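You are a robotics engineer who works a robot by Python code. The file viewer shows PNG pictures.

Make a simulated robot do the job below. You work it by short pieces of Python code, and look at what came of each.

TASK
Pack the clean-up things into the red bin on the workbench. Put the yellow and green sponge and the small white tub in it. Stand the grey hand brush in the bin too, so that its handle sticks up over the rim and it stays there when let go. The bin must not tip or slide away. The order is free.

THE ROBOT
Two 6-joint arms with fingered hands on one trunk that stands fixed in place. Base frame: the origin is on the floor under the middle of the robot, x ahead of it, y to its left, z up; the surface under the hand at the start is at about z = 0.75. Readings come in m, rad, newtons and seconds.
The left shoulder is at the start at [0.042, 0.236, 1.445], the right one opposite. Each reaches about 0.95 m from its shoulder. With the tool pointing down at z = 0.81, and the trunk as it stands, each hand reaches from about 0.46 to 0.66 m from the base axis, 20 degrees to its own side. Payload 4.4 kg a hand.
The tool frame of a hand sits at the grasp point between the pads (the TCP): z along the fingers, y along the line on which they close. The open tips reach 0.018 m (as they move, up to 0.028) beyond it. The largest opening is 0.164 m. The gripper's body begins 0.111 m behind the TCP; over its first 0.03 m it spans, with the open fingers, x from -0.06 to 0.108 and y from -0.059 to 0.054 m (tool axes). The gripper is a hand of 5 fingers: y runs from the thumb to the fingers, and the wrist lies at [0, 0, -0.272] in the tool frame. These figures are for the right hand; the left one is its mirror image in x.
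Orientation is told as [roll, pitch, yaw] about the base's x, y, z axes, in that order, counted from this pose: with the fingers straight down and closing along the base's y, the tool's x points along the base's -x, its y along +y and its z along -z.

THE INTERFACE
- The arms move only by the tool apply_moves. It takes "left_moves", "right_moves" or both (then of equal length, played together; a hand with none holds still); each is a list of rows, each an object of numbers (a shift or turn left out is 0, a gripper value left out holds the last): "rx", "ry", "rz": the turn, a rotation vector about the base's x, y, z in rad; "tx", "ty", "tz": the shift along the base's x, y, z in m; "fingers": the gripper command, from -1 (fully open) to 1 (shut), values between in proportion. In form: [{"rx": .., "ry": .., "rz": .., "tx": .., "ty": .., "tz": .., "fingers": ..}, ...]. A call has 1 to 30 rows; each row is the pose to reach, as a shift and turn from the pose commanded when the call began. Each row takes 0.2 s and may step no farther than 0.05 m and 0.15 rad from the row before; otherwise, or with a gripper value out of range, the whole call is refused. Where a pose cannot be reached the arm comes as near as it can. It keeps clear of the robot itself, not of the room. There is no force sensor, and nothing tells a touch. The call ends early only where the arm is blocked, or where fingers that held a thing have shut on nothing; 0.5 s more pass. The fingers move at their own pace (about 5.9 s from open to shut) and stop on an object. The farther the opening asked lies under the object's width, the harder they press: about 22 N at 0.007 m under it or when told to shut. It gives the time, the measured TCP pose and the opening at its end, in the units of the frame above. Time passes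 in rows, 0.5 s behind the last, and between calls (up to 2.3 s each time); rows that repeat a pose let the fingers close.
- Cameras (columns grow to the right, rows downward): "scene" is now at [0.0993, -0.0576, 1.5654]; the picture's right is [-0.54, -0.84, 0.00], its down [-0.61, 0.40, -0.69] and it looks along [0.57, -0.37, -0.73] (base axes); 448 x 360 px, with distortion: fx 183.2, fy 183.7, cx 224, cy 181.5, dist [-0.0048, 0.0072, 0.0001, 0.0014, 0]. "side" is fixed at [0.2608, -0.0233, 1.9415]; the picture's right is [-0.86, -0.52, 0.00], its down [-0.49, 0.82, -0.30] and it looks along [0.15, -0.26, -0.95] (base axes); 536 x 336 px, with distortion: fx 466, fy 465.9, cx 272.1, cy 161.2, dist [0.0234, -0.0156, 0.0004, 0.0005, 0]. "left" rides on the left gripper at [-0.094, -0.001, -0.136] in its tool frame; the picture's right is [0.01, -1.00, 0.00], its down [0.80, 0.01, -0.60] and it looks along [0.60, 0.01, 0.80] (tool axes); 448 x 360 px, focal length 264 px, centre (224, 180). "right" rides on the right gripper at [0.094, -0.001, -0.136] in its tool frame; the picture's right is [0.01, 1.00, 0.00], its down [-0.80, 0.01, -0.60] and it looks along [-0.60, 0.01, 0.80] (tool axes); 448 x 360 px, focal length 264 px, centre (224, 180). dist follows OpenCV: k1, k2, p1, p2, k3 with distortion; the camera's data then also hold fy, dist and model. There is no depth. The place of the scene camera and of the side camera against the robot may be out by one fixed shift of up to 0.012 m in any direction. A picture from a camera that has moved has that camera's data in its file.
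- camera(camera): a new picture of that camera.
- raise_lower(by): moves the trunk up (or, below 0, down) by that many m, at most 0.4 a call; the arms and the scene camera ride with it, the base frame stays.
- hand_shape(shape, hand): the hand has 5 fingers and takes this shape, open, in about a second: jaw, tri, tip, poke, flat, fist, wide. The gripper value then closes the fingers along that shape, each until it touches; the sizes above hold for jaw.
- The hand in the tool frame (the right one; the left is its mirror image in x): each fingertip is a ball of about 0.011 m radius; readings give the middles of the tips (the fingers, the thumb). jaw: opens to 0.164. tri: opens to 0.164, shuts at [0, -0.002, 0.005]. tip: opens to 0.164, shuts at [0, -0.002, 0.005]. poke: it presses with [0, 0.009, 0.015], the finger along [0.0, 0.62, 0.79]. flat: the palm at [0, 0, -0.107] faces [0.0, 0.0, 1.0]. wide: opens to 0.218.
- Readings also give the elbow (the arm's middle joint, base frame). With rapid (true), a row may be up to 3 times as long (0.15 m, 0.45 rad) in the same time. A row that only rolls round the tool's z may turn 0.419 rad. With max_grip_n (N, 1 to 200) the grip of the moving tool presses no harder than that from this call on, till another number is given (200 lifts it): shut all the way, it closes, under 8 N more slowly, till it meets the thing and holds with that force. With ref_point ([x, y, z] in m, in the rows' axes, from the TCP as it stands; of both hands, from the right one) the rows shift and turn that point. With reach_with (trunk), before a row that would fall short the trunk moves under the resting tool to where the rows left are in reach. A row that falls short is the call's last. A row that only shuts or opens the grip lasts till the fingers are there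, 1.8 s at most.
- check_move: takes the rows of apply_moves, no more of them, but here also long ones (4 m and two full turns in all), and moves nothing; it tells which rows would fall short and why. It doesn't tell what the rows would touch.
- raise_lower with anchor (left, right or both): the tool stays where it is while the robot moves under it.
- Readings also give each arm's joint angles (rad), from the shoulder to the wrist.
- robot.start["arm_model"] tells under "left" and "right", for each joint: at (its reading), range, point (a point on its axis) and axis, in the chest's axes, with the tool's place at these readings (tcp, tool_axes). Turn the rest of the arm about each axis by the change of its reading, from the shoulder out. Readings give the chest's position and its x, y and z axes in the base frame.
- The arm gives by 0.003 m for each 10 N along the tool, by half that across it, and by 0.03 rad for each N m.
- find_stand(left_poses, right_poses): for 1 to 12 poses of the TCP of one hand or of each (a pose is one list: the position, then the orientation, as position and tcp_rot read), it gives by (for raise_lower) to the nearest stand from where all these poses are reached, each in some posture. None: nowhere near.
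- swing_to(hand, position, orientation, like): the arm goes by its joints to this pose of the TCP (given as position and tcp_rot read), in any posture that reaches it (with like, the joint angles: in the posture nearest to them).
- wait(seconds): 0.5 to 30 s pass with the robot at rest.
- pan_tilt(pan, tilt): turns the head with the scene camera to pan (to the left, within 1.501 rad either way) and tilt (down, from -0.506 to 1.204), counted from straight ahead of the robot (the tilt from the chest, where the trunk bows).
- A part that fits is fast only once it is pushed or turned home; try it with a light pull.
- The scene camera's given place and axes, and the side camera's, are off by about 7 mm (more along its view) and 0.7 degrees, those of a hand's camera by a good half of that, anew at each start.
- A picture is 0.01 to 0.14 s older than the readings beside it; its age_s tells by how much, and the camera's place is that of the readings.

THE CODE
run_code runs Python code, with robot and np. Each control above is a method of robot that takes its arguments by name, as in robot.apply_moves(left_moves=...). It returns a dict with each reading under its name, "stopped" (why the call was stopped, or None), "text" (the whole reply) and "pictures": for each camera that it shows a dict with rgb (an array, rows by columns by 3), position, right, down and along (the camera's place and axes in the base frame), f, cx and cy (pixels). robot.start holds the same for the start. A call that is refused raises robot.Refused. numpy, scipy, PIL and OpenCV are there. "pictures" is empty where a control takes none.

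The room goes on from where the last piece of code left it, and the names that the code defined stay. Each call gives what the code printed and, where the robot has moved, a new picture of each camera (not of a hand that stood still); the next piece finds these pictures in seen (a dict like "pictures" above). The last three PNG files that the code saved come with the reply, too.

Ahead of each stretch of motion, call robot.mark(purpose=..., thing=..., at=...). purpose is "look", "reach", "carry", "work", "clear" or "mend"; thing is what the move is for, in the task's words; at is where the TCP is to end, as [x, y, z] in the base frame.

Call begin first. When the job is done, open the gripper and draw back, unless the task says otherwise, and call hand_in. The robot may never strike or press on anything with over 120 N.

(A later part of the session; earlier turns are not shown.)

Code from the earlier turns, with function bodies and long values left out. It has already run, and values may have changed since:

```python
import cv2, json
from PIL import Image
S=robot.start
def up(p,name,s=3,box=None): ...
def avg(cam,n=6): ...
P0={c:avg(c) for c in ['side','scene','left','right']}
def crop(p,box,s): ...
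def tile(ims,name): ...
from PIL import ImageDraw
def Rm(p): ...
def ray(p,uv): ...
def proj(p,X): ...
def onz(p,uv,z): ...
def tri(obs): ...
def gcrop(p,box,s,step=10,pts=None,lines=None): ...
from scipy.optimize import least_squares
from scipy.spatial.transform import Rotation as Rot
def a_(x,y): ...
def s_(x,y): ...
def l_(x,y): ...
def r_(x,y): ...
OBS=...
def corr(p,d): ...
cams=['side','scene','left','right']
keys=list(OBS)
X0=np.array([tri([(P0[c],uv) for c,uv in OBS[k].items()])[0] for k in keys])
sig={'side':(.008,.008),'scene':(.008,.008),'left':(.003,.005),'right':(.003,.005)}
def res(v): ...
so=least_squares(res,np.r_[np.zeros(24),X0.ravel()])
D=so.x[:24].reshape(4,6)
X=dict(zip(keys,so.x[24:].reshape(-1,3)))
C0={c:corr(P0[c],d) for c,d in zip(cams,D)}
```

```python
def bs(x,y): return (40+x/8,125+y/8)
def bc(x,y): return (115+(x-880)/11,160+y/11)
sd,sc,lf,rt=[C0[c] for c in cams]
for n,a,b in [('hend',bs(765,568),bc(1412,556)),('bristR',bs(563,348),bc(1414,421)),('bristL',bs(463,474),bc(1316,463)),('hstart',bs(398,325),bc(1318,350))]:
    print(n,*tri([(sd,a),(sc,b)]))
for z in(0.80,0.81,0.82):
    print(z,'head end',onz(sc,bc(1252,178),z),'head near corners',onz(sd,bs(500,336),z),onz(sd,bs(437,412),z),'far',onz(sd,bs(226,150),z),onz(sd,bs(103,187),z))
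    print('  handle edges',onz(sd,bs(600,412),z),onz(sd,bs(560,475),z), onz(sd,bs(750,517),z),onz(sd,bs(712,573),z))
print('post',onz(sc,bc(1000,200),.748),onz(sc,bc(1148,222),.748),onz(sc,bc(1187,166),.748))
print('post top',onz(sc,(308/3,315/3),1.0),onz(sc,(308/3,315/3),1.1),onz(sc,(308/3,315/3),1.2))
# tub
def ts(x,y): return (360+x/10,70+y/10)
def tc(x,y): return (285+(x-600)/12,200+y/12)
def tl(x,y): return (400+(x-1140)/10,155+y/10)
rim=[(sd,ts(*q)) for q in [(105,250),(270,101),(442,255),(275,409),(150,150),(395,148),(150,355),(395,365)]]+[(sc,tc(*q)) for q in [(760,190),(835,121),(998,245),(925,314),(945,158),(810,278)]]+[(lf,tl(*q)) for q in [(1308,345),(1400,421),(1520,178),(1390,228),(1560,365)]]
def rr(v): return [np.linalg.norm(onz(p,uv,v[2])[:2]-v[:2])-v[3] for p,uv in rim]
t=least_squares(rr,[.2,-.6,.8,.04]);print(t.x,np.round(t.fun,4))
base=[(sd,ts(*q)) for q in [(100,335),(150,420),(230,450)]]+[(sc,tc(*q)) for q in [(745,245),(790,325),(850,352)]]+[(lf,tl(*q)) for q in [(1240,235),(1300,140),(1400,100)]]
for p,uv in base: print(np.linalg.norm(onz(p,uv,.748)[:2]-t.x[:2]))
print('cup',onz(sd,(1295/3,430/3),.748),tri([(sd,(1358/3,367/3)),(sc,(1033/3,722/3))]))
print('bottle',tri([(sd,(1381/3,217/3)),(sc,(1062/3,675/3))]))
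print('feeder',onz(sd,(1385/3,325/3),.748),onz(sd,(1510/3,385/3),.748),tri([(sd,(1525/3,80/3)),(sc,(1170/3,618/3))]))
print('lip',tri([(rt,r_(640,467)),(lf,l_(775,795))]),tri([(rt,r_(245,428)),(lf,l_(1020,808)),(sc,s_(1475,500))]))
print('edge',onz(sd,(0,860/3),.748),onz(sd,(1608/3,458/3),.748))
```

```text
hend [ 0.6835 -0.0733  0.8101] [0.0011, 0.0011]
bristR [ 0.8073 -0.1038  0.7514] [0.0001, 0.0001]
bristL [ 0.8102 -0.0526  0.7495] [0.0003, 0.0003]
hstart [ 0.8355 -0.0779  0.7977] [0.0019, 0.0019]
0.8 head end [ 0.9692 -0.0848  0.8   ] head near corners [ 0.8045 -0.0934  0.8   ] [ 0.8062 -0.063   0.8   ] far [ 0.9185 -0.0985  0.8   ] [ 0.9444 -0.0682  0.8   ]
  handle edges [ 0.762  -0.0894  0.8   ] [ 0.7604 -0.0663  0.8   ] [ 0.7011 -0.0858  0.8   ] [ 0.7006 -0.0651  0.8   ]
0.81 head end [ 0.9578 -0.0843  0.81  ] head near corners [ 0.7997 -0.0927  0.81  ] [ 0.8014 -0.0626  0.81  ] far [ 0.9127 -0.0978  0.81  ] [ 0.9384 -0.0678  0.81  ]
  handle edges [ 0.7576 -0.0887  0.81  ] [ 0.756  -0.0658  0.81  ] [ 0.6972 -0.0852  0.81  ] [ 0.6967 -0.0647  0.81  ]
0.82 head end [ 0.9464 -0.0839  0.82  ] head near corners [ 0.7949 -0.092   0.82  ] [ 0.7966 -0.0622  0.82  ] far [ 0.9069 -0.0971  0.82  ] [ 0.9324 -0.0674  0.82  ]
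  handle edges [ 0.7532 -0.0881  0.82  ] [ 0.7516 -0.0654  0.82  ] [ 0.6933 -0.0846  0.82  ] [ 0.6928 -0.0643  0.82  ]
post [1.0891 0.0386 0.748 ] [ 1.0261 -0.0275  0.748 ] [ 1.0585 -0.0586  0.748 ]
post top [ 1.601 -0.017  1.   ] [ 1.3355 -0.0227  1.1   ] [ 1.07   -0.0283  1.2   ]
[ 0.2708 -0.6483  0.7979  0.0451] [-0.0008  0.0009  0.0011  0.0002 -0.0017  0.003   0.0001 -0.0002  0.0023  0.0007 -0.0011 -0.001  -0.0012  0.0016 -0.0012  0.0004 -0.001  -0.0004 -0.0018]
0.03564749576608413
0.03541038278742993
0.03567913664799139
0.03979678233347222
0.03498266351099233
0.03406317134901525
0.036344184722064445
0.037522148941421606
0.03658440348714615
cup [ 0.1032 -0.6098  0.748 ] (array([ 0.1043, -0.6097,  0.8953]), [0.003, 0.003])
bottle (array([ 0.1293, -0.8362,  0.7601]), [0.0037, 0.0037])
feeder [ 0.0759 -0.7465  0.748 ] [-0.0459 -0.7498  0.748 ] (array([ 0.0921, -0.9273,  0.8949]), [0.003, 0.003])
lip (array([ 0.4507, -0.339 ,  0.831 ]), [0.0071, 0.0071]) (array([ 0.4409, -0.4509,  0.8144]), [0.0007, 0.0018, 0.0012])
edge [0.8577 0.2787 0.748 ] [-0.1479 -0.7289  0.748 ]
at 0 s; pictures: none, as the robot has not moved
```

```python
AM=S['arm_model'];CH0=np.array(S['chest position']);CA=np.array(S['chest axes']).T
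R0=np.diag([-1.,1,-1])
def rpy2R(r): return Rot.from_euler('xyz',r).as_matrix()@R0
def R2rpy(R): return Rot.from_matrix(R@R0.T).as_euler('xyz')
def rodr(a,t):
    K=np.array([[0,-a[2],a[1]],[a[2],0,-a[0]],[-a[1],a[0],0]]);return np.eye(3)+np.sin(t)*K+(1-np.cos(t))*K@K
def fk(h,q,dz=0,full=False):
    m=AM[h];R=np.eye(3);t=np.zeros(3);pts=[]
    for i in range(7):
        p=np.array(m['point'][i]);pts.append(R@p+t)
        if i==2: continue
        a=np.array(m['axis'][i]);Ri=rodr(a/np.linalg.norm(a),q[i]-m['at'][i])
        t=t+R@(p-Ri@p);R=R@Ri
    c=CH0+[0,0,dz]
    P=c+CA@(R@np.array(m['tcp'])+t);RR=CA@R@np.array(m['tool_axes']).T
    return (P,RR,[c+CA@p for p in pts]) if full else (P,RR)
IDX=[0,1,3,4,5,6]
def ik(h,P,R,q0,dz=0):
    rg=np.array(AM[h]['range'])[IDX]
    def f(v):
        q=np.zeros(7);q[IDX]=v;p,r=fk(h,q,dz);return np.r_[p-P,0.3*Rot.from_matrix(r@R.T).as_rotvec()]
    s=least_squares(f,np.clip(np.array(q0)[IDX],rg[:,0]+1e-4,rg[:,1]-1e-4),bounds=(rg[:,0],rg[:,1]),max_nfev=40)
    q=np.zeros(7);q[IDX]=s.x;return q,np.linalg.norm(s.fun)
for h in('left','right'):
    p,r,pts=fk(h,S[h+'_joint angles'],0,True);print(h,p,R2rpy(r),pts[5])
def allik(h,P,R,dz,n=10):
    rg=np.array(AM[h]['range']);out=[];rs=np.random.RandomState(0)
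    for i in range(n):
        q,e=ik(h,np.array(P),R,S[h+'_joint angles'] if i==0 else rs.uniform(rg[:,0],rg[:,1]),dz)
        if e<1e-3 and not any(np.abs(q-o).max()<.05 for o in out): out.append(q)
    return [list(np.round(o,2)) for o in out]
dg=np.radians
def Rz(a): return rodr([0,0,1],a)
def Ry(a): return rodr([0,1,0],a)
def Rx(a): return rodr([1,0,0],a)
for dz in(-0.1,-0.2):
  print('dz',dz)
  for n,P,ys in[('tub',[.271,-.648,.785],[-95,0,85]),('bin',[.50,-.40,.785],[-95,85]),('bin2',[.58,-.40,.775],[-95,85]),('bin2up',[.58,-.40,.95],[-95,85]),('sponge',[.484,-.188,.775],[37,-143])]:
    for y in ys: print(n,y,np.array(allik('right',P,Rz(dg(y))@R0,dz,5)).tolist())
```

```text
left [ 0.6425 -0.0449  1.2637] [-0.0027 -0.0036  0.0028] [ 0.6415 -0.0441  1.5357]
right [ 0.3772 -0.529   1.1774] [-0.0055 -0.0083  0.0009] [ 0.3748 -0.5275  1.4494]
dz -0.1
tub -95 [[-0.28, 1.12, 0.0, 1.45, 1.16, -1.25, -0.11]]
tub 0 [[-0.28, 1.12, 0.0, 1.45, -1.98, 1.25, 1.37]]
tub 85 [[-0.28, 1.12, 0.0, 1.45, -1.98, 1.25, -0.11]]
bin -95 [[0.34, 0.46, 0.0, 1.37, 0.46, -1.72, 0.1]]
bin 85 [[0.34, 0.46, 0.0, 1.37, -2.68, 1.72, 0.1]]
bin2 -95 [[0.6, 0.42, 0.0, 0.93, 0.4, -1.56, 0.01]]
bin2 85 [[0.6, 0.42, 0.0, 0.93, -2.74, 1.56, 0.01]]
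bin2up -95 [[0.67, 0.56, 0.0, 1.3, -2.59, 1.98, -3.0], [0.67, 0.56, 0.0, 1.3, 0.55, -1.98, 0.14]]
bin2up 85 [[0.67, 0.56, 0.0, 1.3, -2.59, 1.98, 0.14]]
sponge 37 []
sponge -143 [[0.32, -0.04, 0.0, 1.51, -0.02, -1.82, 1.02]]
dz -0.2
tub -95 [[-0.46, 1.49, 0.0, 1.63, 1.49, -1.13, 0.01]]
tub 0 [[-0.46, 1.49, 0.0, 1.63, -1.65, 1.13, 1.49]]
tub 85 [[-0.46, 1.49, 0.0, 1.63, -1.65, 1.13, 0.01]]
bin -95 [[0.39, 0.57, 0.0, 1.57, -2.55, 1.94, -2.93], [0.39, 0.57, 0.0, 1.57, 0.59, -1.94, 0.21]]
bin 85 [[0.39, 0.57, 0.0, 1.57, -2.55, 1.94, 0.21]]
bin2 -95 [[0.61, 0.5, 0.0, 1.19, 0.47, -1.82, 0.09]]
bin2 85 [[0.61, 0.5, 0.0, 1.19, -2.67, 1.82, 0.09]]
bin2up -95 []
bin2up 85 []
sponge 37 []
sponge -143 []
at 0 s; pictures: none, as the robot has not moved
```

```python
import time
byaw=np.arctan2(*((X['BL']+X['BR']-X['FL']-X['FR'])[[1,0]]));BC=(X['BL']+X['BR']+X['FL']+X['FR'])/4;BC[2]=0
print(np.degrees(byaw),BC)
def B(x,y,z): return BC+Rz(byaw)@np.array([x,y,z])
def brushR(nyaw,lx,ly):
    u=Rz(byaw)@np.array([np.tan(dg(lx)),np.tan(dg(ly)),1]);u/=np.linalg.norm(u);h=-u
    n=Rz(byaw+dg(nyaw))@np.array([1.,0,0]);n-=h*(n@h);n/=np.linalg.norm(n)
    return np.array([h,np.cross(n,h),n]).T
t0=time.time()
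for h in('left','right'):
 for flip in(0,180):
  for a in(20,35):
    G=Ry(-dg(a))@Rz(dg(flip))@R0
    for dz in(-0.2,):
        print(h,flip,a,dz,'grasp',np.array(allik(h,[.755,-.077,.805],Rz(dg(-2.3))@G,dz,6)).tolist())
        for ny in(90,120):
            Rb=brushR(ny,8,15);foot=B(.06,.03,.752);P=foot-Rb[:,0]*0.21
            print('     n',ny,np.array(allik(h,P,Rb@G,dz,6)).tolist())
print(time.time()-t0)
```

```text
-5.174456719129177 [ 0.5593 -0.4017  0.    ]
left 0 20 -0.2 grasp []
     n 90 []
     n 120 [[0.86, -0.37, 0.0, 0.81, -2.07, 0.74, 0.56]]
left 0 35 -0.2 grasp [[1.09, -0.28, 0.0, 0.53, -0.31, -1.0, 2.14]]
     n 90 []
     n 120 [[1.03, -0.34, 0.0, 0.75, -2.33, 0.92, 0.86]]
left 180 20 -0.2 grasp []
     n 90 []
     n 120 [[0.86, -0.37, 0.0, 0.81, 1.07, -0.74, 0.56], [0.86, -0.37, 0.0, 0.81, -2.07, 0.74, -2.58]]
left 180 35 -0.2 grasp [[1.09, -0.28, 0.0, 0.52, 2.83, 1.0, 2.14]]
     n 90 []
     n 120 [[1.02, -0.34, 0.0, 0.75, 0.81, -0.92, 0.86], [1.02, -0.34, 0.0, 0.75, -2.33, 0.92, -2.28]]
right 0 20 -0.2 grasp []
     n 90 []
     n 120 [[0.62, -0.17, 0.0, 1.23, 1.7, 1.48, -0.53], [0.62, -0.17, 0.0, 1.23, -1.44, -1.48, 2.61]]
right 0 35 -0.2 grasp []
     n 90 []
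     n 120 [[0.73, -0.1, 0.0, 1.26, 1.99, 1.69, -0.64], [0.74, -0.1, 0.0, 1.26, -1.15, -1.69, 2.5]]
right 180 20 -0.2 grasp [[1.08, -0.03, 0.0, 0.6, 0.01, -1.29, 1.93]]
     n 90 []
     n 120 [[0.62, -0.17, 0.0, 1.23, -1.44, -1.48, -0.53], [0.62, -0.17, 0.0, 1.23, 1.7, 1.48, 2.61]]
right 180 35 -0.2 grasp [[0.79, -0.12, 0.0, 1.03, -0.2, -1.2, 1.92]]
     n 90 []
     n 120 [[0.73, -0.1, 0.0, 1.26, -1.15, -1.69, -0.64], [0.73, -0.1, 0.0, 1.26, 1.99, 1.69, 2.5]]
6.395545482635498
at 0 s; pictures: none, as the robot has not moved
```

```python
TUB=np.array([.2708,-.6483,.748])
q0=np.array(S['right_joint angles'])
for z in(0.98,0.92):
  for yaw in(-140,-100,-60):
    P=np.array([TUB[0],TUB[1],z])
    q1,e=ik('right',P,Rz(dg(yaw))@R0,[-.28,1.12,0,1.45,1.16,-1.25,.5],0)
    pa=np.array([fk('right',q0+(q1-q0)*s)[0] for s in np.linspace(0,1,11)])
    d=(pa[-1]-pa[0]);d/=np.linalg.norm(d)
    print(z,yaw,q1,e,np.linalg.norm(np.cross(pa-pa[0],d),axis=1).max())
print(pa)
for dz in(0,-.05):
  for n,P,y in[('tub',[.271,-.648,.798],-140),('binup',B(-.056,.014,.96),-140),('bin',B(-.056,.014,.80),-140),('spup',[.484,-.188,.93],-53),('sp',[.484,-.188,.784],-53),('b2up',B(.03,-.035,.93),-95),('b2',B(.04,-.038,.785),-95)]:
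    print(dz,n,*ik('right',np.array(P),Rz(dg(y))@R0,[.3,.5,0,1.3,.5,-1.5,.3],dz))
```

```text
0.98 -140 [-0.4488  1.4658  0.      1.623   1.473  -1.1469  0.7886] 1.8330875503519938e-14 0.2348064702466166
0.98 -100 [-0.4488  1.4659  0.      1.623   1.4731 -1.1469  0.0904] 2.1790505691984118e-13 0.23480205768228365
0.98 -60 [-0.4488  1.4658  0.      1.6229  1.4731 -1.1469 -0.6078] 1.4602223615241708e-11 0.2348121094443824
0.92 -140 [-0.3324  1.2284  0.      1.5243  1.2596 -1.2383  0.7246] 1.7729911648839678e-10 0.2630718121018667
0.92 -100 [-0.3324  1.2284  0.      1.5243  1.2596 -1.2382  0.0264] 8.073835255492307e-09 0.2630692740111238
0.92 -60 [-0.3324  1.2284  0.      1.5242  1.2596 -1.2383 -0.6718] 1.1027219402973732e-12 0.2630783113141453
[[ 0.3772 -0.529   1.1774]
 [ 0.44   -0.4887  1.1818]
 [ 0.5034 -0.4833  1.209 ]
 [ 0.5534 -0.5174  1.2411]
 [ 0.5786 -0.5833  1.2591]
 [ 0.573  -0.6637  1.2489]
 [ 0.5373 -0.7358  1.2055]
 [ 0.4784 -0.7785  1.1344]
 [ 0.407  -0.7779  1.0503]
 [ 0.3346 -0.7314  0.9727]
 [ 0.2708 -0.6483  0.92  ]]
0 tub [-0.1601  0.9035  0.      1.2033  0.9881 -1.2007  0.5166] 1.0163994715113992e-13
0 binup [ 0.3886  0.4976  0.      1.5311  0.5129 -1.9058  0.9723] 4.6603764421119955e-08
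0 bin [ 0.3664  0.3585  0.      1.1138  0.3557 -1.4917  0.8214] 1.0857265573322386e-14
0 spup [ 0.3589 -0.0271  0.      1.6338 -0.0082 -1.9751 -0.5359] 1.6478236022897587e-09
0 sp [ 0.3188 -0.0332  0.      1.2383 -0.0176 -1.5415 -0.5425] 1.0553449016884271e-12
0 b2up [ 0.6339  0.5211  0.      0.976   0.4767 -1.6542 -0.0157] 7.330111250675513e-11
0 b2 [ 0.8404  0.4175  0.      0.176   0.4273 -1.0549 -0.2152] 0.016001942638296893
-0.05 tub [-0.2312  1.0191  0.      1.3572  1.0793 -1.2431  0.6106] 2.5650904351414116e-10
-0.05 binup [ 0.4292  0.553   0.      1.6072  0.591  -2.0071  1.0297] 0.0008381200012802797
-0.05 bin [ 0.3517  0.3955  0.      1.2787  0.3904 -1.6362  0.8645] 9.508537281436256e-09
-0.05 spup [ 0.3716 -0.0239  0.      1.7106 -0.0039 -2.0071 -0.5318] 0.028193051629407873
-0.05 sp [ 0.3118 -0.037   0.      1.4005 -0.0221 -1.6971 -0.5469] 5.301204112982992e-13
-0.05 b2up [ 0.6451  0.5627  0.      1.0912  0.5168 -1.7763  0.0241] 2.1329915783880646e-12
-0.05 b2 [ 0.7857  0.4495  0.      0.4219  0.4234 -1.2733 -0.1584] 6.101975223271446e-11
at 0 s; pictures: none, as the robot has not moved
```

```python
ST=dict(S)
def upd(r):
    ST.update({k:v for k,v in r.items() if k!='pictures'});return r
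def show(h):
    print('t',ST['time_s'],'stopped',ST['stopped'],h,ST[h+'_position'],np.degrees(ST[h+'_tcp_rot']).round(1),'w',ST[h+'_width'],'q',ST[h+'_joint angles'],'chest',ST['chest position']);print('  tips',ST[h+'_fingertips'])
CMD={'left':(np.array([.65,-.05,1.26]),R0.copy()),'right':(np.array(S['right_position']),R0.copy())}
def rows(h,poses,fing=None):
    p0,r0=CMD[h];out=[]
    for i,(p,r) in enumerate(poses):
        v=Rot.from_matrix(r@r0.T).as_rotvec();d=np.array(p)-p0
        row=dict(tx=float(d[0]),ty=float(d[1]),tz=float(d[2]),rx=float(v[0]),ry=float(v[1]),rz=float(v[2]))
        if fing is not None:
            f=fing[i] if np.ndim(fing) else fing
            if f is not None: row['fingers']=float(f)
        out.append(row)
    return out
def steps(h,poses):
    ps=[CMD[h]]+list(poses)
    return max(np.linalg.norm(b[0]-a[0]) for a,b in zip(ps,ps[1:])),max(Rot.from_matrix(b[1]@a[1].T).magnitude() for a,b in zip(ps,ps[1:]))
def gw(w): return 1-2*w/0.164
robot.mark(purpose='reach',thing='small white tub',at=[.271,-.648,.798])
upd(robot.hand_shape(shape='tri',hand='right'));show('right')
```

```text
t 0.9 stopped None right [0.3872, -0.5347, 1.1723] [ 0.  -0.1  0.1] w 0.1638 q [-0.457, 2.229, 0.0, 1.829, -1.007, 0.974, 1.669] chest [0.0091, -0.0054, 1.4224]
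  tips [[0.0425, 0.0927, 0.0067], [0.0139, 0.0934, 0.0067], [-0.0139, 0.0929, 0.0065], [-0.0428, 0.0934, 0.0068], [0.0001, -0.0962, 0.0038]]
at 1 s; pictures: scene, side
```

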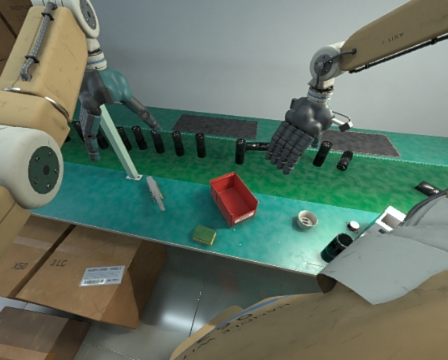

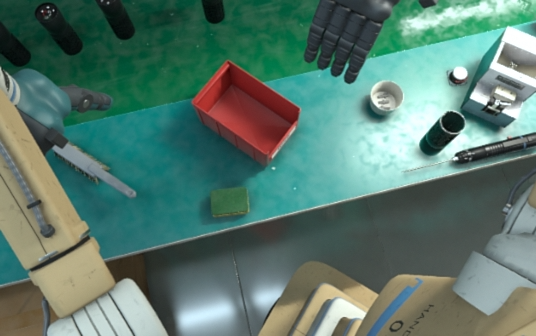

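```python
SP=np.mean([X[k] for k in('spA','spB','spC','spD')],0)
ax=(X['spA']-X['spB']+X['spD']-X['spC'])/2;ay=(X['spA']-X['spD']+X['spB']-X['spC'])/2
print(SP,np.degrees(np.arctan2(ax[1],ax[0])),np.linalg.norm(ax),np.degrees(np.arctan2(ay[1],ay[0])),np.linalg.norm(ay))
q0=np.array(ST['right_joint angles']);off=CMD['right'][0]-fk('right',q0)[0]
Pg=np.array([SP[0],SP[1],.88]);Rg=Rz(dg(-143))@R0
q1,e=ik('right',Pg-off,Rg,[.33,-.03,0,1.5,0,-1.8,1.0]);print(q1,e,off)
N=30
poses=[]
for i in range(1,N+1):
    s=i/N;p,r=fk('right',q0+(q1-q0)*s);poses.append((p+off,r))
print(steps('right',poses))
for p,r in poses[::3]:print(p,r[:,2])
try: print(robot.check_move(right_moves=rows('right',poses))['text'])
except Exception as e: print(e)
```

```text
[ 0.4842 -0.1884  0.7769] 37.18249788317622 0.09238372735496132 -53.547750225670285 0.06142809536786058
[ 0.3018 -0.0564  0.      1.5689 -0.0431 -1.856   1.0169] 1.4926446959936489e-10 [ 0.0098 -0.0047 -0.0047]
(np.float64(0.06213664525952163), 0.16875884659554302)
[ 0.4165 -0.521   1.1694] [ 0.1397  0.0888 -0.9862]
[ 0.5035 -0.4979  1.1891] [ 0.5204  0.2841 -0.8052]
[ 0.5732 -0.5105  1.2322] [ 0.8148  0.3001 -0.496 ]
[ 0.614  -0.5567  1.2663] [ 0.9721  0.1358 -0.1912]
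[ 0.626  -0.6172  1.2634] [ 0.9895 -0.1441 -0.0122]
[ 0.6179 -0.6623  1.2108] [ 0.9009 -0.4334 -0.0243]
[ 0.6007 -0.6625  1.1168] [ 0.7525 -0.6222 -0.2158]
[ 0.5805 -0.5996  1.0079] [ 0.5781 -0.6388 -0.5076]
[ 0.5558 -0.4742  0.9177] [ 0.3865 -0.4767 -0.7896]
[ 0.5191 -0.3069  0.8749] [ 0.1673 -0.1979 -0.9658]
right hand would fall short: row 13, 14, 15, 16, 17, 18, 19, 20, 21, 22, 23, 24, 25, 26, 27, 28, 29, 30 (row 13: joint 1, 2 at its end (1 is at the shoulder); short by 0.021 m and 0.14 rad; another posture of the arm reaches the last pose; with reach_with the robot looks for a place from which the rows are in reach)
right fingertips at the last pose, as now bent (base frame): [[0.569, -0.236, 0.876], [0.545, -0.253, 0.876], [0.523, -0.27, 0.876], [0.5, -0.287, 0.876], [0.42, -0.111, 0.879]]
at 1 s; pictures: scene, side
```

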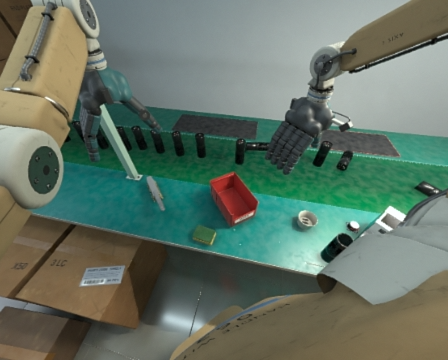

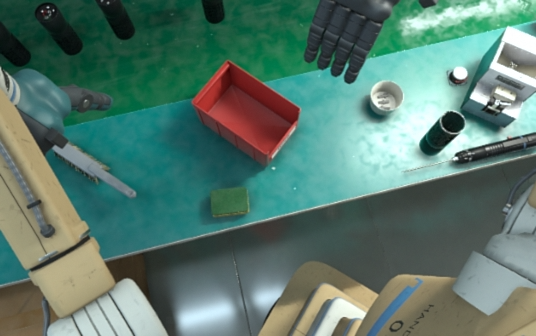

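```python
Pa=np.array([.49,-.23,1.0]);Ra=Ry(-dg(15))@Rz(dg(-143))@R0
qa,e=ik('right',Pa-off,Ra,q1);print(qa,e)
pa=np.array([fk('right',q0+(qa-q0)*s)[0] for s in np.linspace(0,1,11)]);d=(pa[-1]-pa[0]);d/=np.linalg.norm(d);print(pa,np.linalg.norm(np.cross(pa-pa[0],d),axis=1).max())
robot.mark(purpose='reach',thing='yellow and green sponge',at=[.484,-.188,.783])
upd(robot.hand_shape(shape='jaw',hand='right'))
try:
    r=upd(robot.swing_to(hand='right',position=Pa.tolist(),orientation=R2rpy(Ra).tolist(),like=qa.tolist()));CMD['right']=(Pa,Ra);print(r['text'])
except robot.Refused as e: print('refused',e)
```

```text
[ 0.2431  0.0402  0.      2.0155  0.0325 -1.9853  1.0103] 1.2431561911937478e-08
[[ 0.3773 -0.5297  1.1772]
 [ 0.4579 -0.4766  1.1782]
 [ 0.5314 -0.4524  1.2186]
 [ 0.5828 -0.466   1.27  ]
 [ 0.6072 -0.5085  1.3014]
 [ 0.6091 -0.5567  1.2917]
 [ 0.5974 -0.5821  1.2381]
 [ 0.5798 -0.5616  1.156 ]
 [ 0.5578 -0.4865  1.0729]
 [ 0.5269 -0.3662  1.0166]
 [ 0.4802 -0.2253  1.0047]] 0.2611070968086645
time_s: 8.0
left_position: [0.6503, -0.0507, 1.2591]
left_tcp_rot: [0.004, 0.004, 0.005]
left_width: 0.164
left_shape: jaw
left_fingertips: [[-0.0431, 0.0923, 0.0061], [-0.0143, 0.0934, 0.0064], [0.0148, 0.093, 0.0059], [0.0426, 0.0932, 0.0065], [-0.0004, -0.0973, 0.0033]]
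left_joint angles: [1.562, -0.087, 0.0, 0.562, 0.297, -1.988, 2.101]
left_elbow: [0.3666, 0.0995, 1.4311]
right_position: [0.4898, -0.229, 1.0007]
right_tcp_rot: [0.159, 0.206, -2.482]
right_width: 0.1638
right_shape: jaw
right_fingertips: [[0.0425, 0.0927, 0.0067], [0.0139, 0.0934, 0.0067], [-0.0139, 0.0929, 0.0065], [-0.0428, 0.0934, 0.0068], [0.0001, -0.0962, 0.0038]]
right_joint angles: [0.244, 0.051, 0.0, 2.009, 0.042, -1.976, 1.016]
right_elbow: [0.1407, -0.2557, 1.088]
trunk travel left (down, up): [-0.676, 0.065]
chest position: [0.0091, -0.0014, 1.423]
chest axes: [[1.0, 0.0, -0.0078], [0.0, 1.0, 0.0017], [0.0078, -0.0017, 1.0]]
head pan, tilt: [-0.576, 0.808]
at 8 s; pictures: scene, right, side
```

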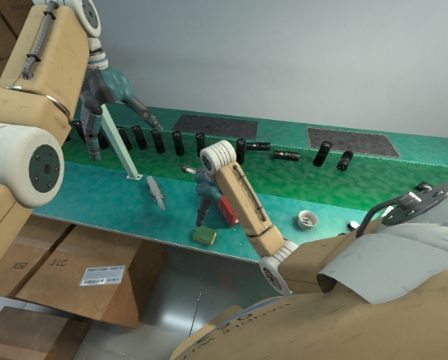

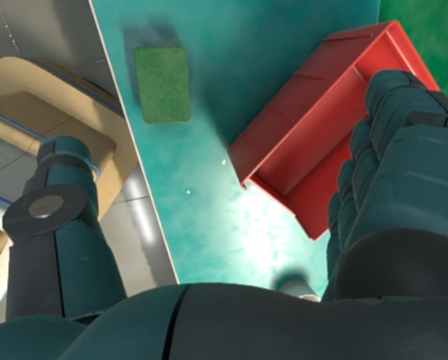

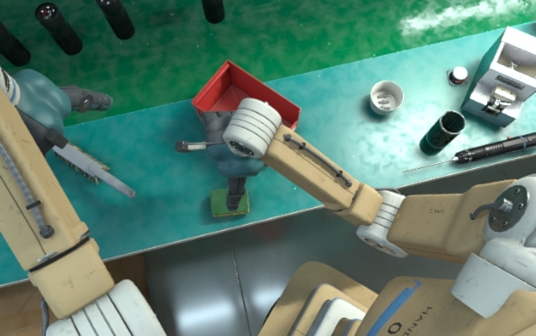

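```python
P1={c:avg(c,4) for c in ['side','scene','right']};ST1=dict(ST)
gcrop(P1['right'],(120,10,420,250),5,pts=np.array(list(X.values()))).save('a.png')
def toolR(h,st=None): st=st or ST; return np.array(st[h+'_position']),rpy2R(st[h+'_tcp_rot'])
def tips(h,st=None):
    st=st or ST;p,r=toolR(h,st);return p+np.array(st[h+'_fingertips'])@r.T
tile([gcrop(C0['side'],(290,0,400,100),7,pts=tips('right',S)),gcrop(C0['scene'],(255,110,335,185),9,pts=tips('right',S))],'b.png')
gcrop(P1['right'],(0,0,448,360),3,step=20,pts=tips('right')).save('c.png')
```

```text
at 8 s; pictures: a.png, b.png, c.png
```

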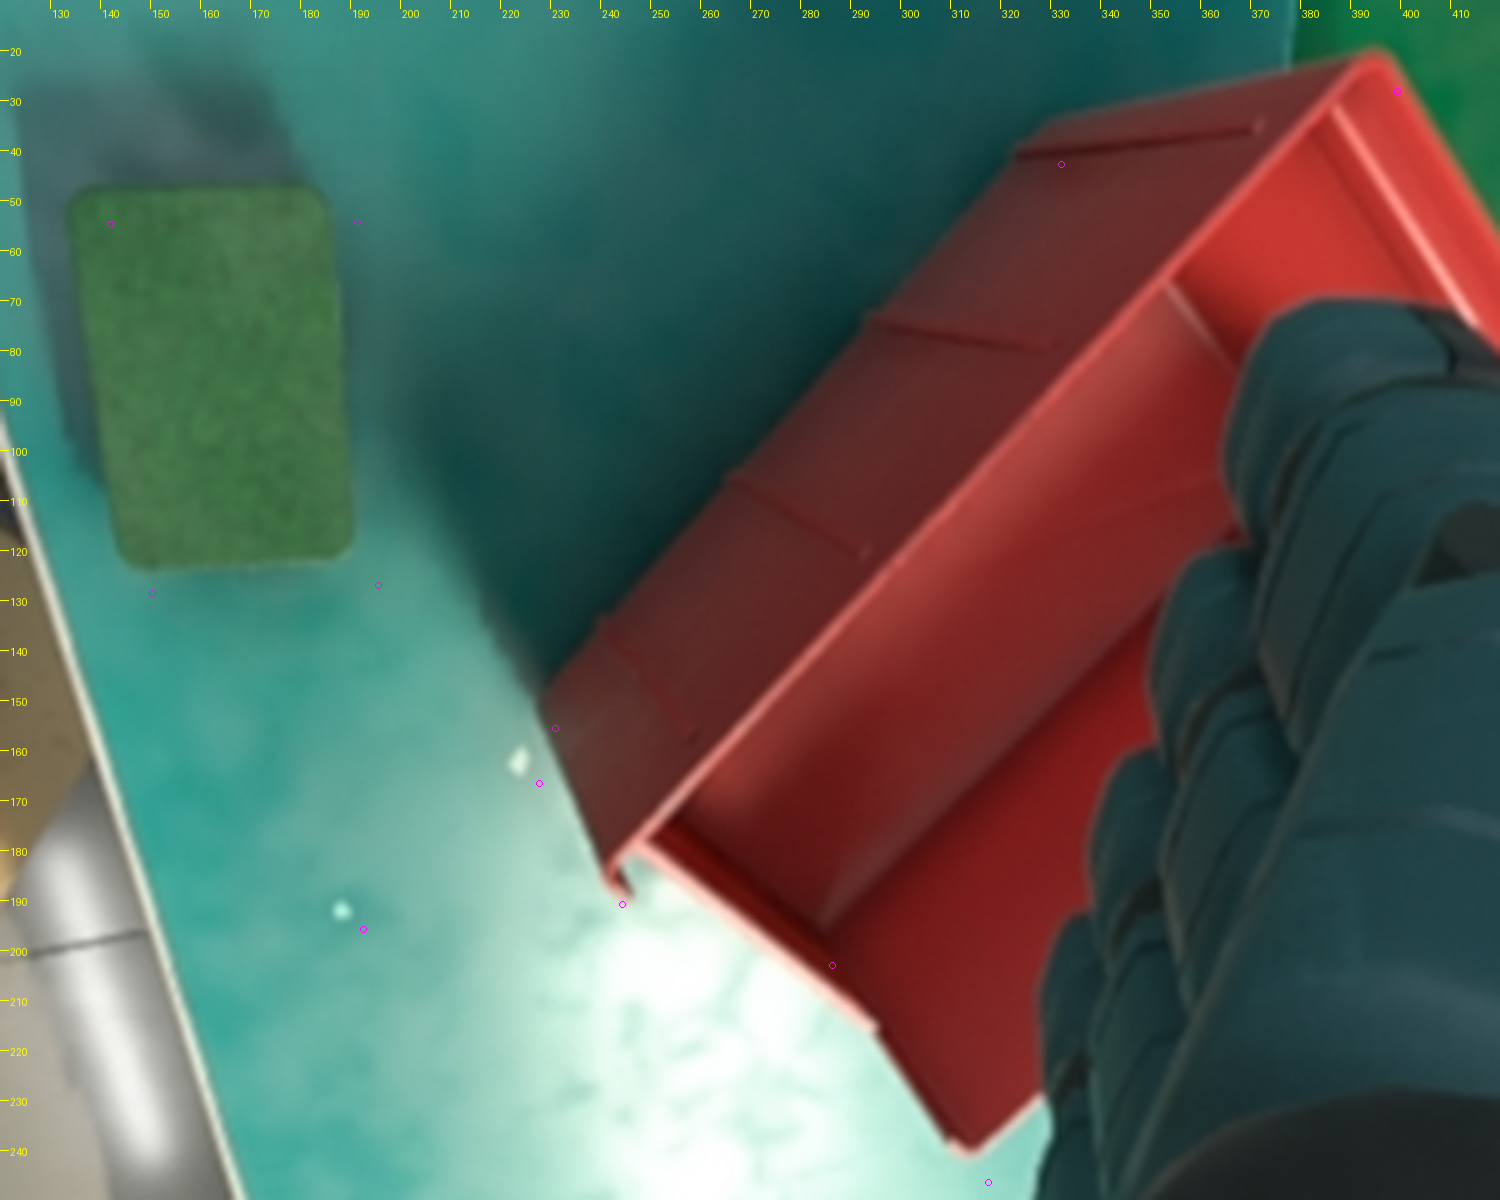

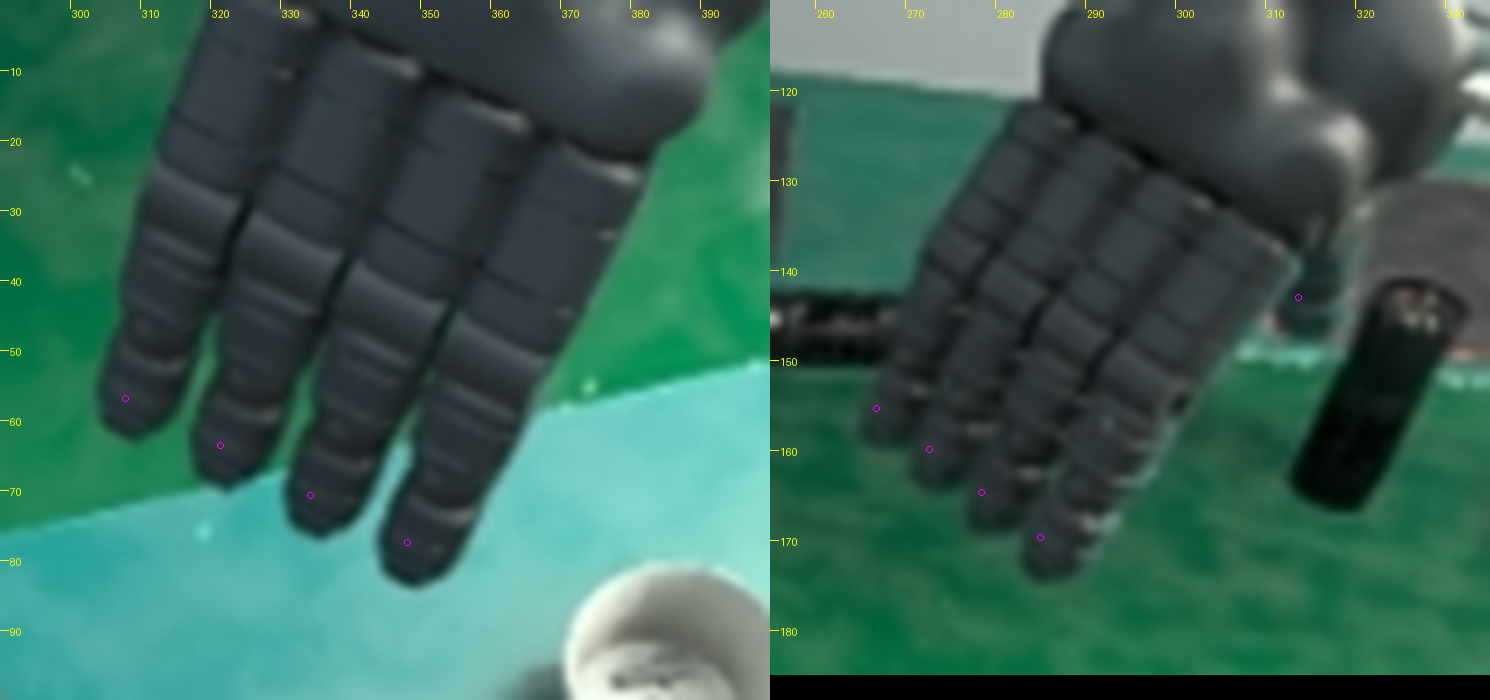

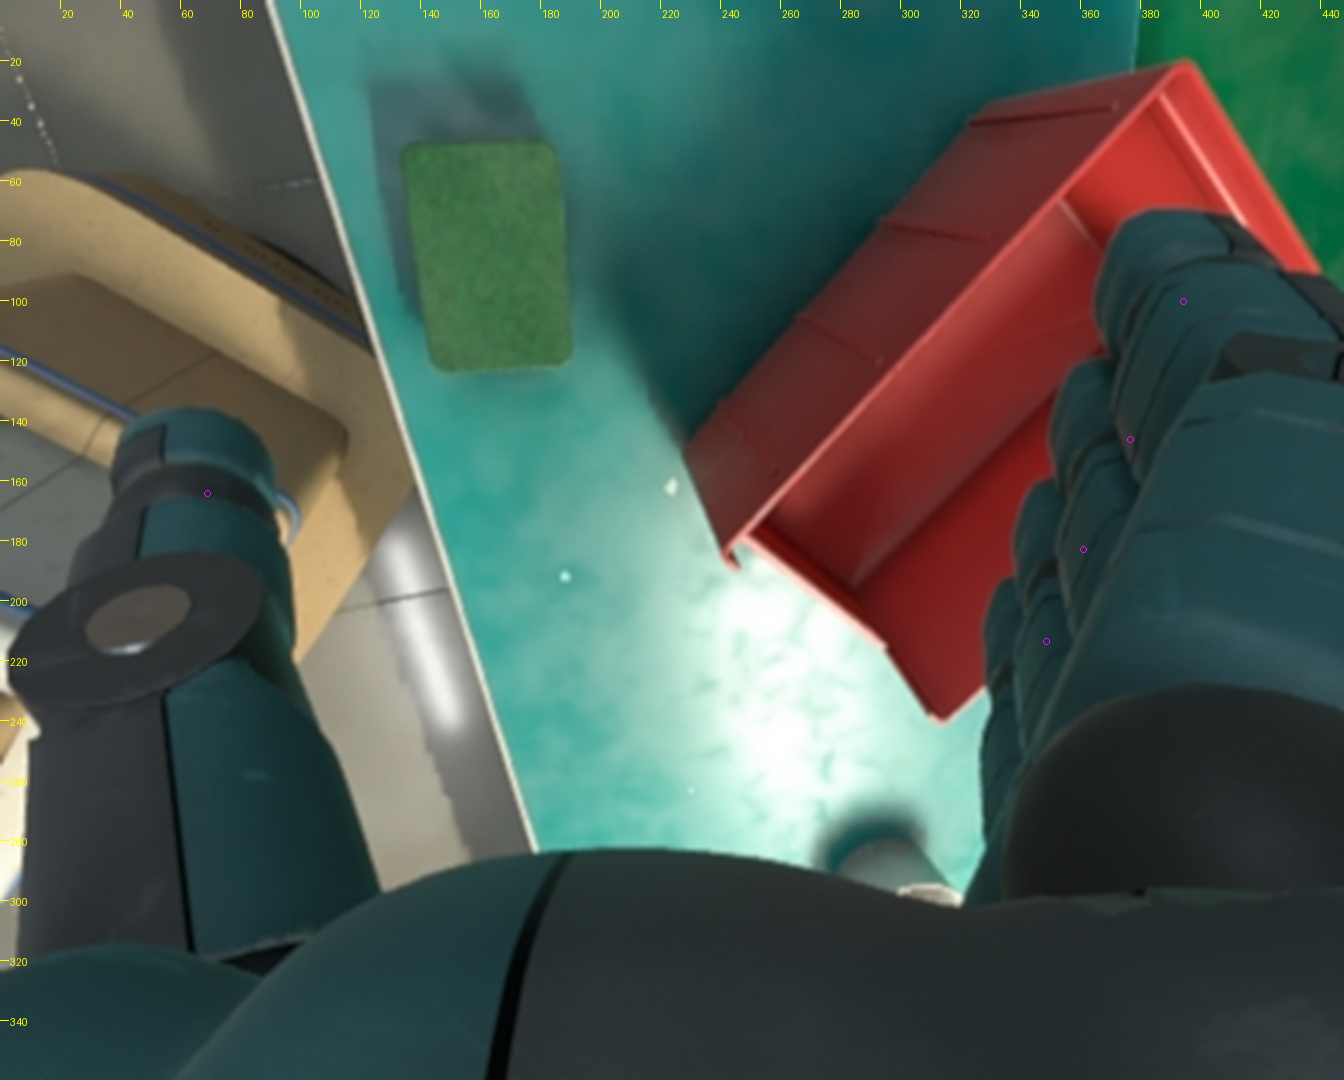

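```python
def corrc(p,d):
    M=Rm(p).T;return corr(p,np.r_[M@d[:3],M@d[3:]])
VIEWS={c+'0':(c,P0[c]) for c in cams};VIEWS['right1']=('right',P1['right'])
OB=[(c+'0',k,uv,0.3 if k in('sp1','sp2') else 0.7) for k,o in OBS.items() for c,uv in o.items() if not(k=='BLb' and c=='side')]
def r1(x,y): return (120+x/5,10+y/5)
for k,xy,s in[('sp1',(520,761),.3),('sp2',(342,910),.3),('FL',(601,879),1),('FR',(972,1160),1),('BL',(1382,42),1),('FLb',(534,703),1),('BLb',(1045,120),1.2),('spA',(326,185),1),('spB',(357,558),1),('spC',(118,570),1),('spD',(63,187),1)]:
    OB.append(('right1',k,r1(*xy),s))
KN=[]
T0=tips('right',S)
for i,xy in zip((3,2,1,0),[(135,404),(227,453),(320,501),(415,549)]):KN.append(('side0',T0[i],(290+xy[0]/7,xy[1]/7),1.))
for i,xy in zip((3,2,1,0),[(886,420),(936,463),(993,506),(1050,551)]):KN.append(('scene0',T0[i],(255+(xy[0]-770)/9,110+xy[1]/9),1.))
T1=tips('right',ST1)
KN.append(('right1',T1[4],(193/3,480/3),3.));KN.append(('right1',T1[0],(1178/3,290/3),4.));KN.append(('right1',T1[3],(1040/3,635/3),3.))
KN.append(('side0',tips('left',S)[4],(320/3,306/3),1.5))
def BA():
    global DM,X,DV
    keys=sorted({o[1] for o in OB});vs=list(VIEWS)
    X0=np.array([X[k] if k in X else tri([(VIEWS[v][1],uv) for v,kk,uv,s in OB if kk==k])[0] for k in keys])
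    sg={'side':(.008,.008),'scene':(.008,.008),'left':(.003,.005),'right':(.003,.005)}
    n=24+6*len(vs)
    def res(v):
        D=dict(zip(cams,v[:24].reshape(4,6)));E=dict(zip(vs,v[24:n].reshape(-1,6)));Y=dict(zip(keys,v[n:].reshape(-1,3)));r=[]
        for c in cams:r+=list(D[c][:3]/sg[c][0])+list(D[c][3:]/sg[c][1])
        for w in vs:
            c,p=VIEWS[w];k=0.1 if c=='side' else 1
            r+=list(E[w][:3]/(.0006*k))+list(E[w][3:]/(.002*k));q=corrc(p,D[c]+E[w])
            o=[(Y[kk],uv,s) for vv,kk,uv,s in OB if vv==w]+[(x,uv,s) for vv,x,uv,s in KN if vv==w]
            if o: r+=list(((proj(q,[a[0] for a in o])-np.array([a[1] for a in o]))/np.array([a[2] for a in o])[:,None]).ravel())
        r.append((Y['sp1'][2]-.75)/.004)
        return np.array(r)
    so=least_squares(res,np.r_[np.zeros(n),X0.ravel()],x_scale=0.003)
    DM=dict(zip(cams,so.x[:24].reshape(4,6)));DV=dict(zip(vs,so.x[24:n].reshape(-1,6)));X=dict(zip(keys,so.x[n:].reshape(-1,3)))
    print('cost',so.cost,len(so.fun)-len(so.x))
    for c in cams:print(c,DM[c])
    for k in X:print(k,X[k])
BA()
def cal(c,p): return corrc(p,DM[c])
byaw=np.arctan2(*((X['BL']+X['BR']-X['FL']-X['FR'])[[1,0]]));BC=(X['BL']+X['BR']+X['FL']+X['FR'])/4;BC[2]=0
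def Binv(p): return (np.array(p)-BC)@Rz(byaw)
print(np.degrees(byaw),BC)
for k in['FL','FR','BL','BR','FLb','FRb','BLb']:print(k,Binv(X[k]))
SP=np.mean([X[k] for k in('spA','spB','spC','spD')],0)
ax=(X['spA']-X['spB']+X['spD']-X['spC'])/2;ay=(X['spA']-X['spD']+X['spB']-X['spC'])/2
print(SP,np.degrees(np.arctan2(ax[1],ax[0])),np.linalg.norm(ax),np.degrees(np.arctan2(ay[1],ay[0])),np.linalg.norm(ay))
```

```text
cost 17.87375753136231 95
side [-0.0001  0.001  -0.0101 -0.003   0.0006 -0.0034]
scene [-0.0066 -0.0004 -0.0138 -0.0118 -0.0057 -0.004 ]
left [-0.002   0.0024 -0.0011 -0.004  -0.0008 -0.0035]
right [ 0.0015  0.0018  0.0013 -0.0074  0.0032  0.0036]
BL [ 0.6832 -0.3319  0.8744]
BLb [ 0.6797 -0.3381  0.7435]
BR [ 0.671  -0.4822  0.8732]
FL [ 0.4504 -0.3125  0.8727]
FLb [ 0.4544 -0.3176  0.7441]
FR [ 0.4376 -0.461   0.8719]
FRb [ 0.4396 -0.4583  0.7525]
hole [ 0.6952 -0.0677  0.8184]
sp1 [ 0.4365 -0.3238  0.7484]
sp2 [ 0.3595 -0.305   0.7481]
spA [ 0.5399 -0.1797  0.7799]
spB [ 0.4664 -0.2371  0.778 ]
spC [ 0.4292 -0.1862  0.7827]
spD [ 0.5023 -0.1302  0.7777]
-4.974346924674171 [ 0.5605 -0.3969  0.    ]
FL [-0.117   0.0745  0.8727]
FR [-0.1169 -0.0745  0.8719]
BL [0.1165 0.0754 0.8744]
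BR [ 0.1174 -0.0754  0.8732]
FLb [-0.1127  0.0698  0.7441]
FRb [-0.1152 -0.0717  0.7525]
BLb [0.1136 0.0689 0.7435]
[ 0.4844 -0.1833  0.7796] 37.70223263882611 0.09269128499565421 -53.373694948917915 0.06259936436837318
at 8 s; pictures: none, as the robot has not moved
```

```python
from scipy.interpolate import PchipInterpolator
def path(h,wps,vmax=.04,wmax=.12,nmin=3,start=None):
    W=[start or CMD[h]]+[(np.array(p,float),r) for p,r in wps]
    L=np.r_[0,np.cumsum([max(np.linalg.norm(b[0]-a[0])/vmax,Rot.from_matrix(b[1]@a[1].T).magnitude()/wmax,1e-3) for a,b in zip(W,W[1:])])]
    fp=PchipInterpolator(L,np.array([w[0] for w in W]));fr=PchipInterpolator(L,np.array([Rot.from_matrix(w[1]@W[0][1].T).as_rotvec() for w in W]))
    n=max(nmin,int(np.ceil(L[-1]+2)))
    v=np.ones(n)
    for i,k in enumerate((.35,.75)): v[i]=min(v[i],k)
    for i,k in enumerate((.25,.55,.85)): v[-1-i]=min(v[-1-i],k)
    s=np.cumsum(v)/v.sum()*L[-1]
    return [(fp(t),Rot.from_rotvec(fr(t)).as_matrix()@W[0][1]) for t in s]
def chk(h,poses):
    print(len(poses),steps(h,poses));t=robot.check_move(**{h+'_moves':rows(h,poses)})['text'];print(t);return 'fall short' not in t.replace('no row would fall short','')
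def go(h,poses,fing=None,**kw):
    r=upd(robot.apply_moves(**{h+'_moves':rows(h,poses,fing)},**kw))
    if r['stopped'] is None: CMD[h]=poses[-1]
    else: print('STOPPED',r['text'])
    show(h);return r
Rs=Rz(dg(-142.7))@R0
Ps=np.array([SP[0],SP[1],.783])-.008*Rs[:,0]+.001*Rs[:,1]
po=path('right',[(Ps+[0,0,.075],Rs),(Ps,Rs)],nmin=14)
if chk('right',po): go('right',po,gw(.09))
```

```text
14 (np.float64(0.019663003809565732), 0.049860087404996555)
every row is in reach
right fingertips at the last pose, as now bent (base frame): [[0.569, -0.237, 0.776], [0.546, -0.254, 0.776], [0.524, -0.271, 0.776], [0.501, -0.289, 0.776], [0.421, -0.113, 0.779]]
t 11.3 stopped None right [0.4789, -0.1886, 0.7825] [  -0.1   -0.1 -142.7] w 0.0896 q [0.281, -0.047, 0.0, 1.297, -0.035, -1.557, 1.014] chest [0.0095, -0.0011, 1.423]
  tips [[0.0435, 0.0554, 0.0057], [0.0136, 0.0561, 0.006], [-0.0141, 0.0566, 0.0065], [-0.0428, 0.0563, 0.0066], [0.0002, -0.0593, 0.0034]]
at 11 s; pictures: scene, right, side
```

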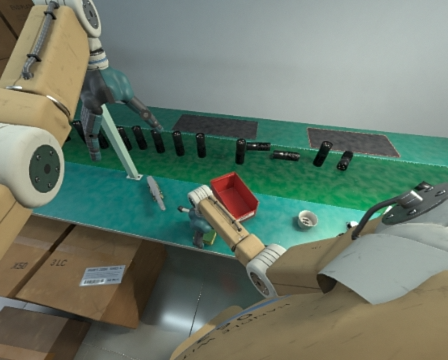

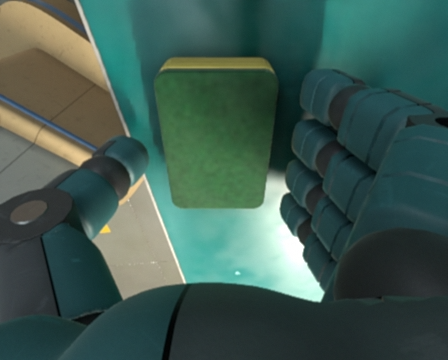

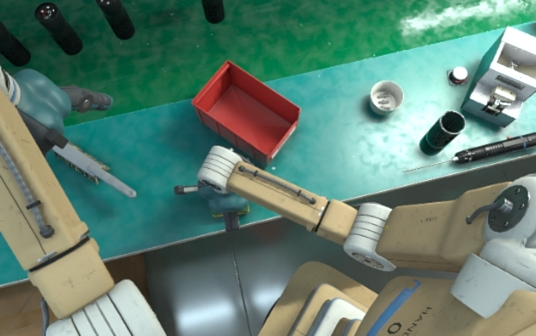

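```python
P2={c:avg(c,4) for c in ['side','scene','right']};ST2=dict(ST)
def intool(p,h,uv,axis,val,st=None):
    P,R=toolR(h,st);o,d=ray(p,uv);o=R.T@(o-P);d=R.T@d;return o+d*(val-o[axis])/d[axis]
gcrop(cal('right',P2['right']),(0,40,448,320),4,step=20,pts=np.vstack([tips('right'),[X[k] for k in('spA','spB','spC','spD','sp2')]])).save('a.png')
tile([gcrop(cal('side',P2['side']),(165,140,275,245),7,pts=tips('right')),gcrop(cal('scene',P2['scene']),(170,180,240,260),10,pts=tips('right'))],'b.png')
print(intool(cal('right',P2['right']),'right',(27,210),0,.014),intool(cal('right',P1['right']),'right',(46,207),0,.014,ST1))
```

```text
[ 0.014  -0.0802 -0.0549] [ 0.014  -0.0717 -0.0533]
at 11 s; pictures: a.png, b.png
```

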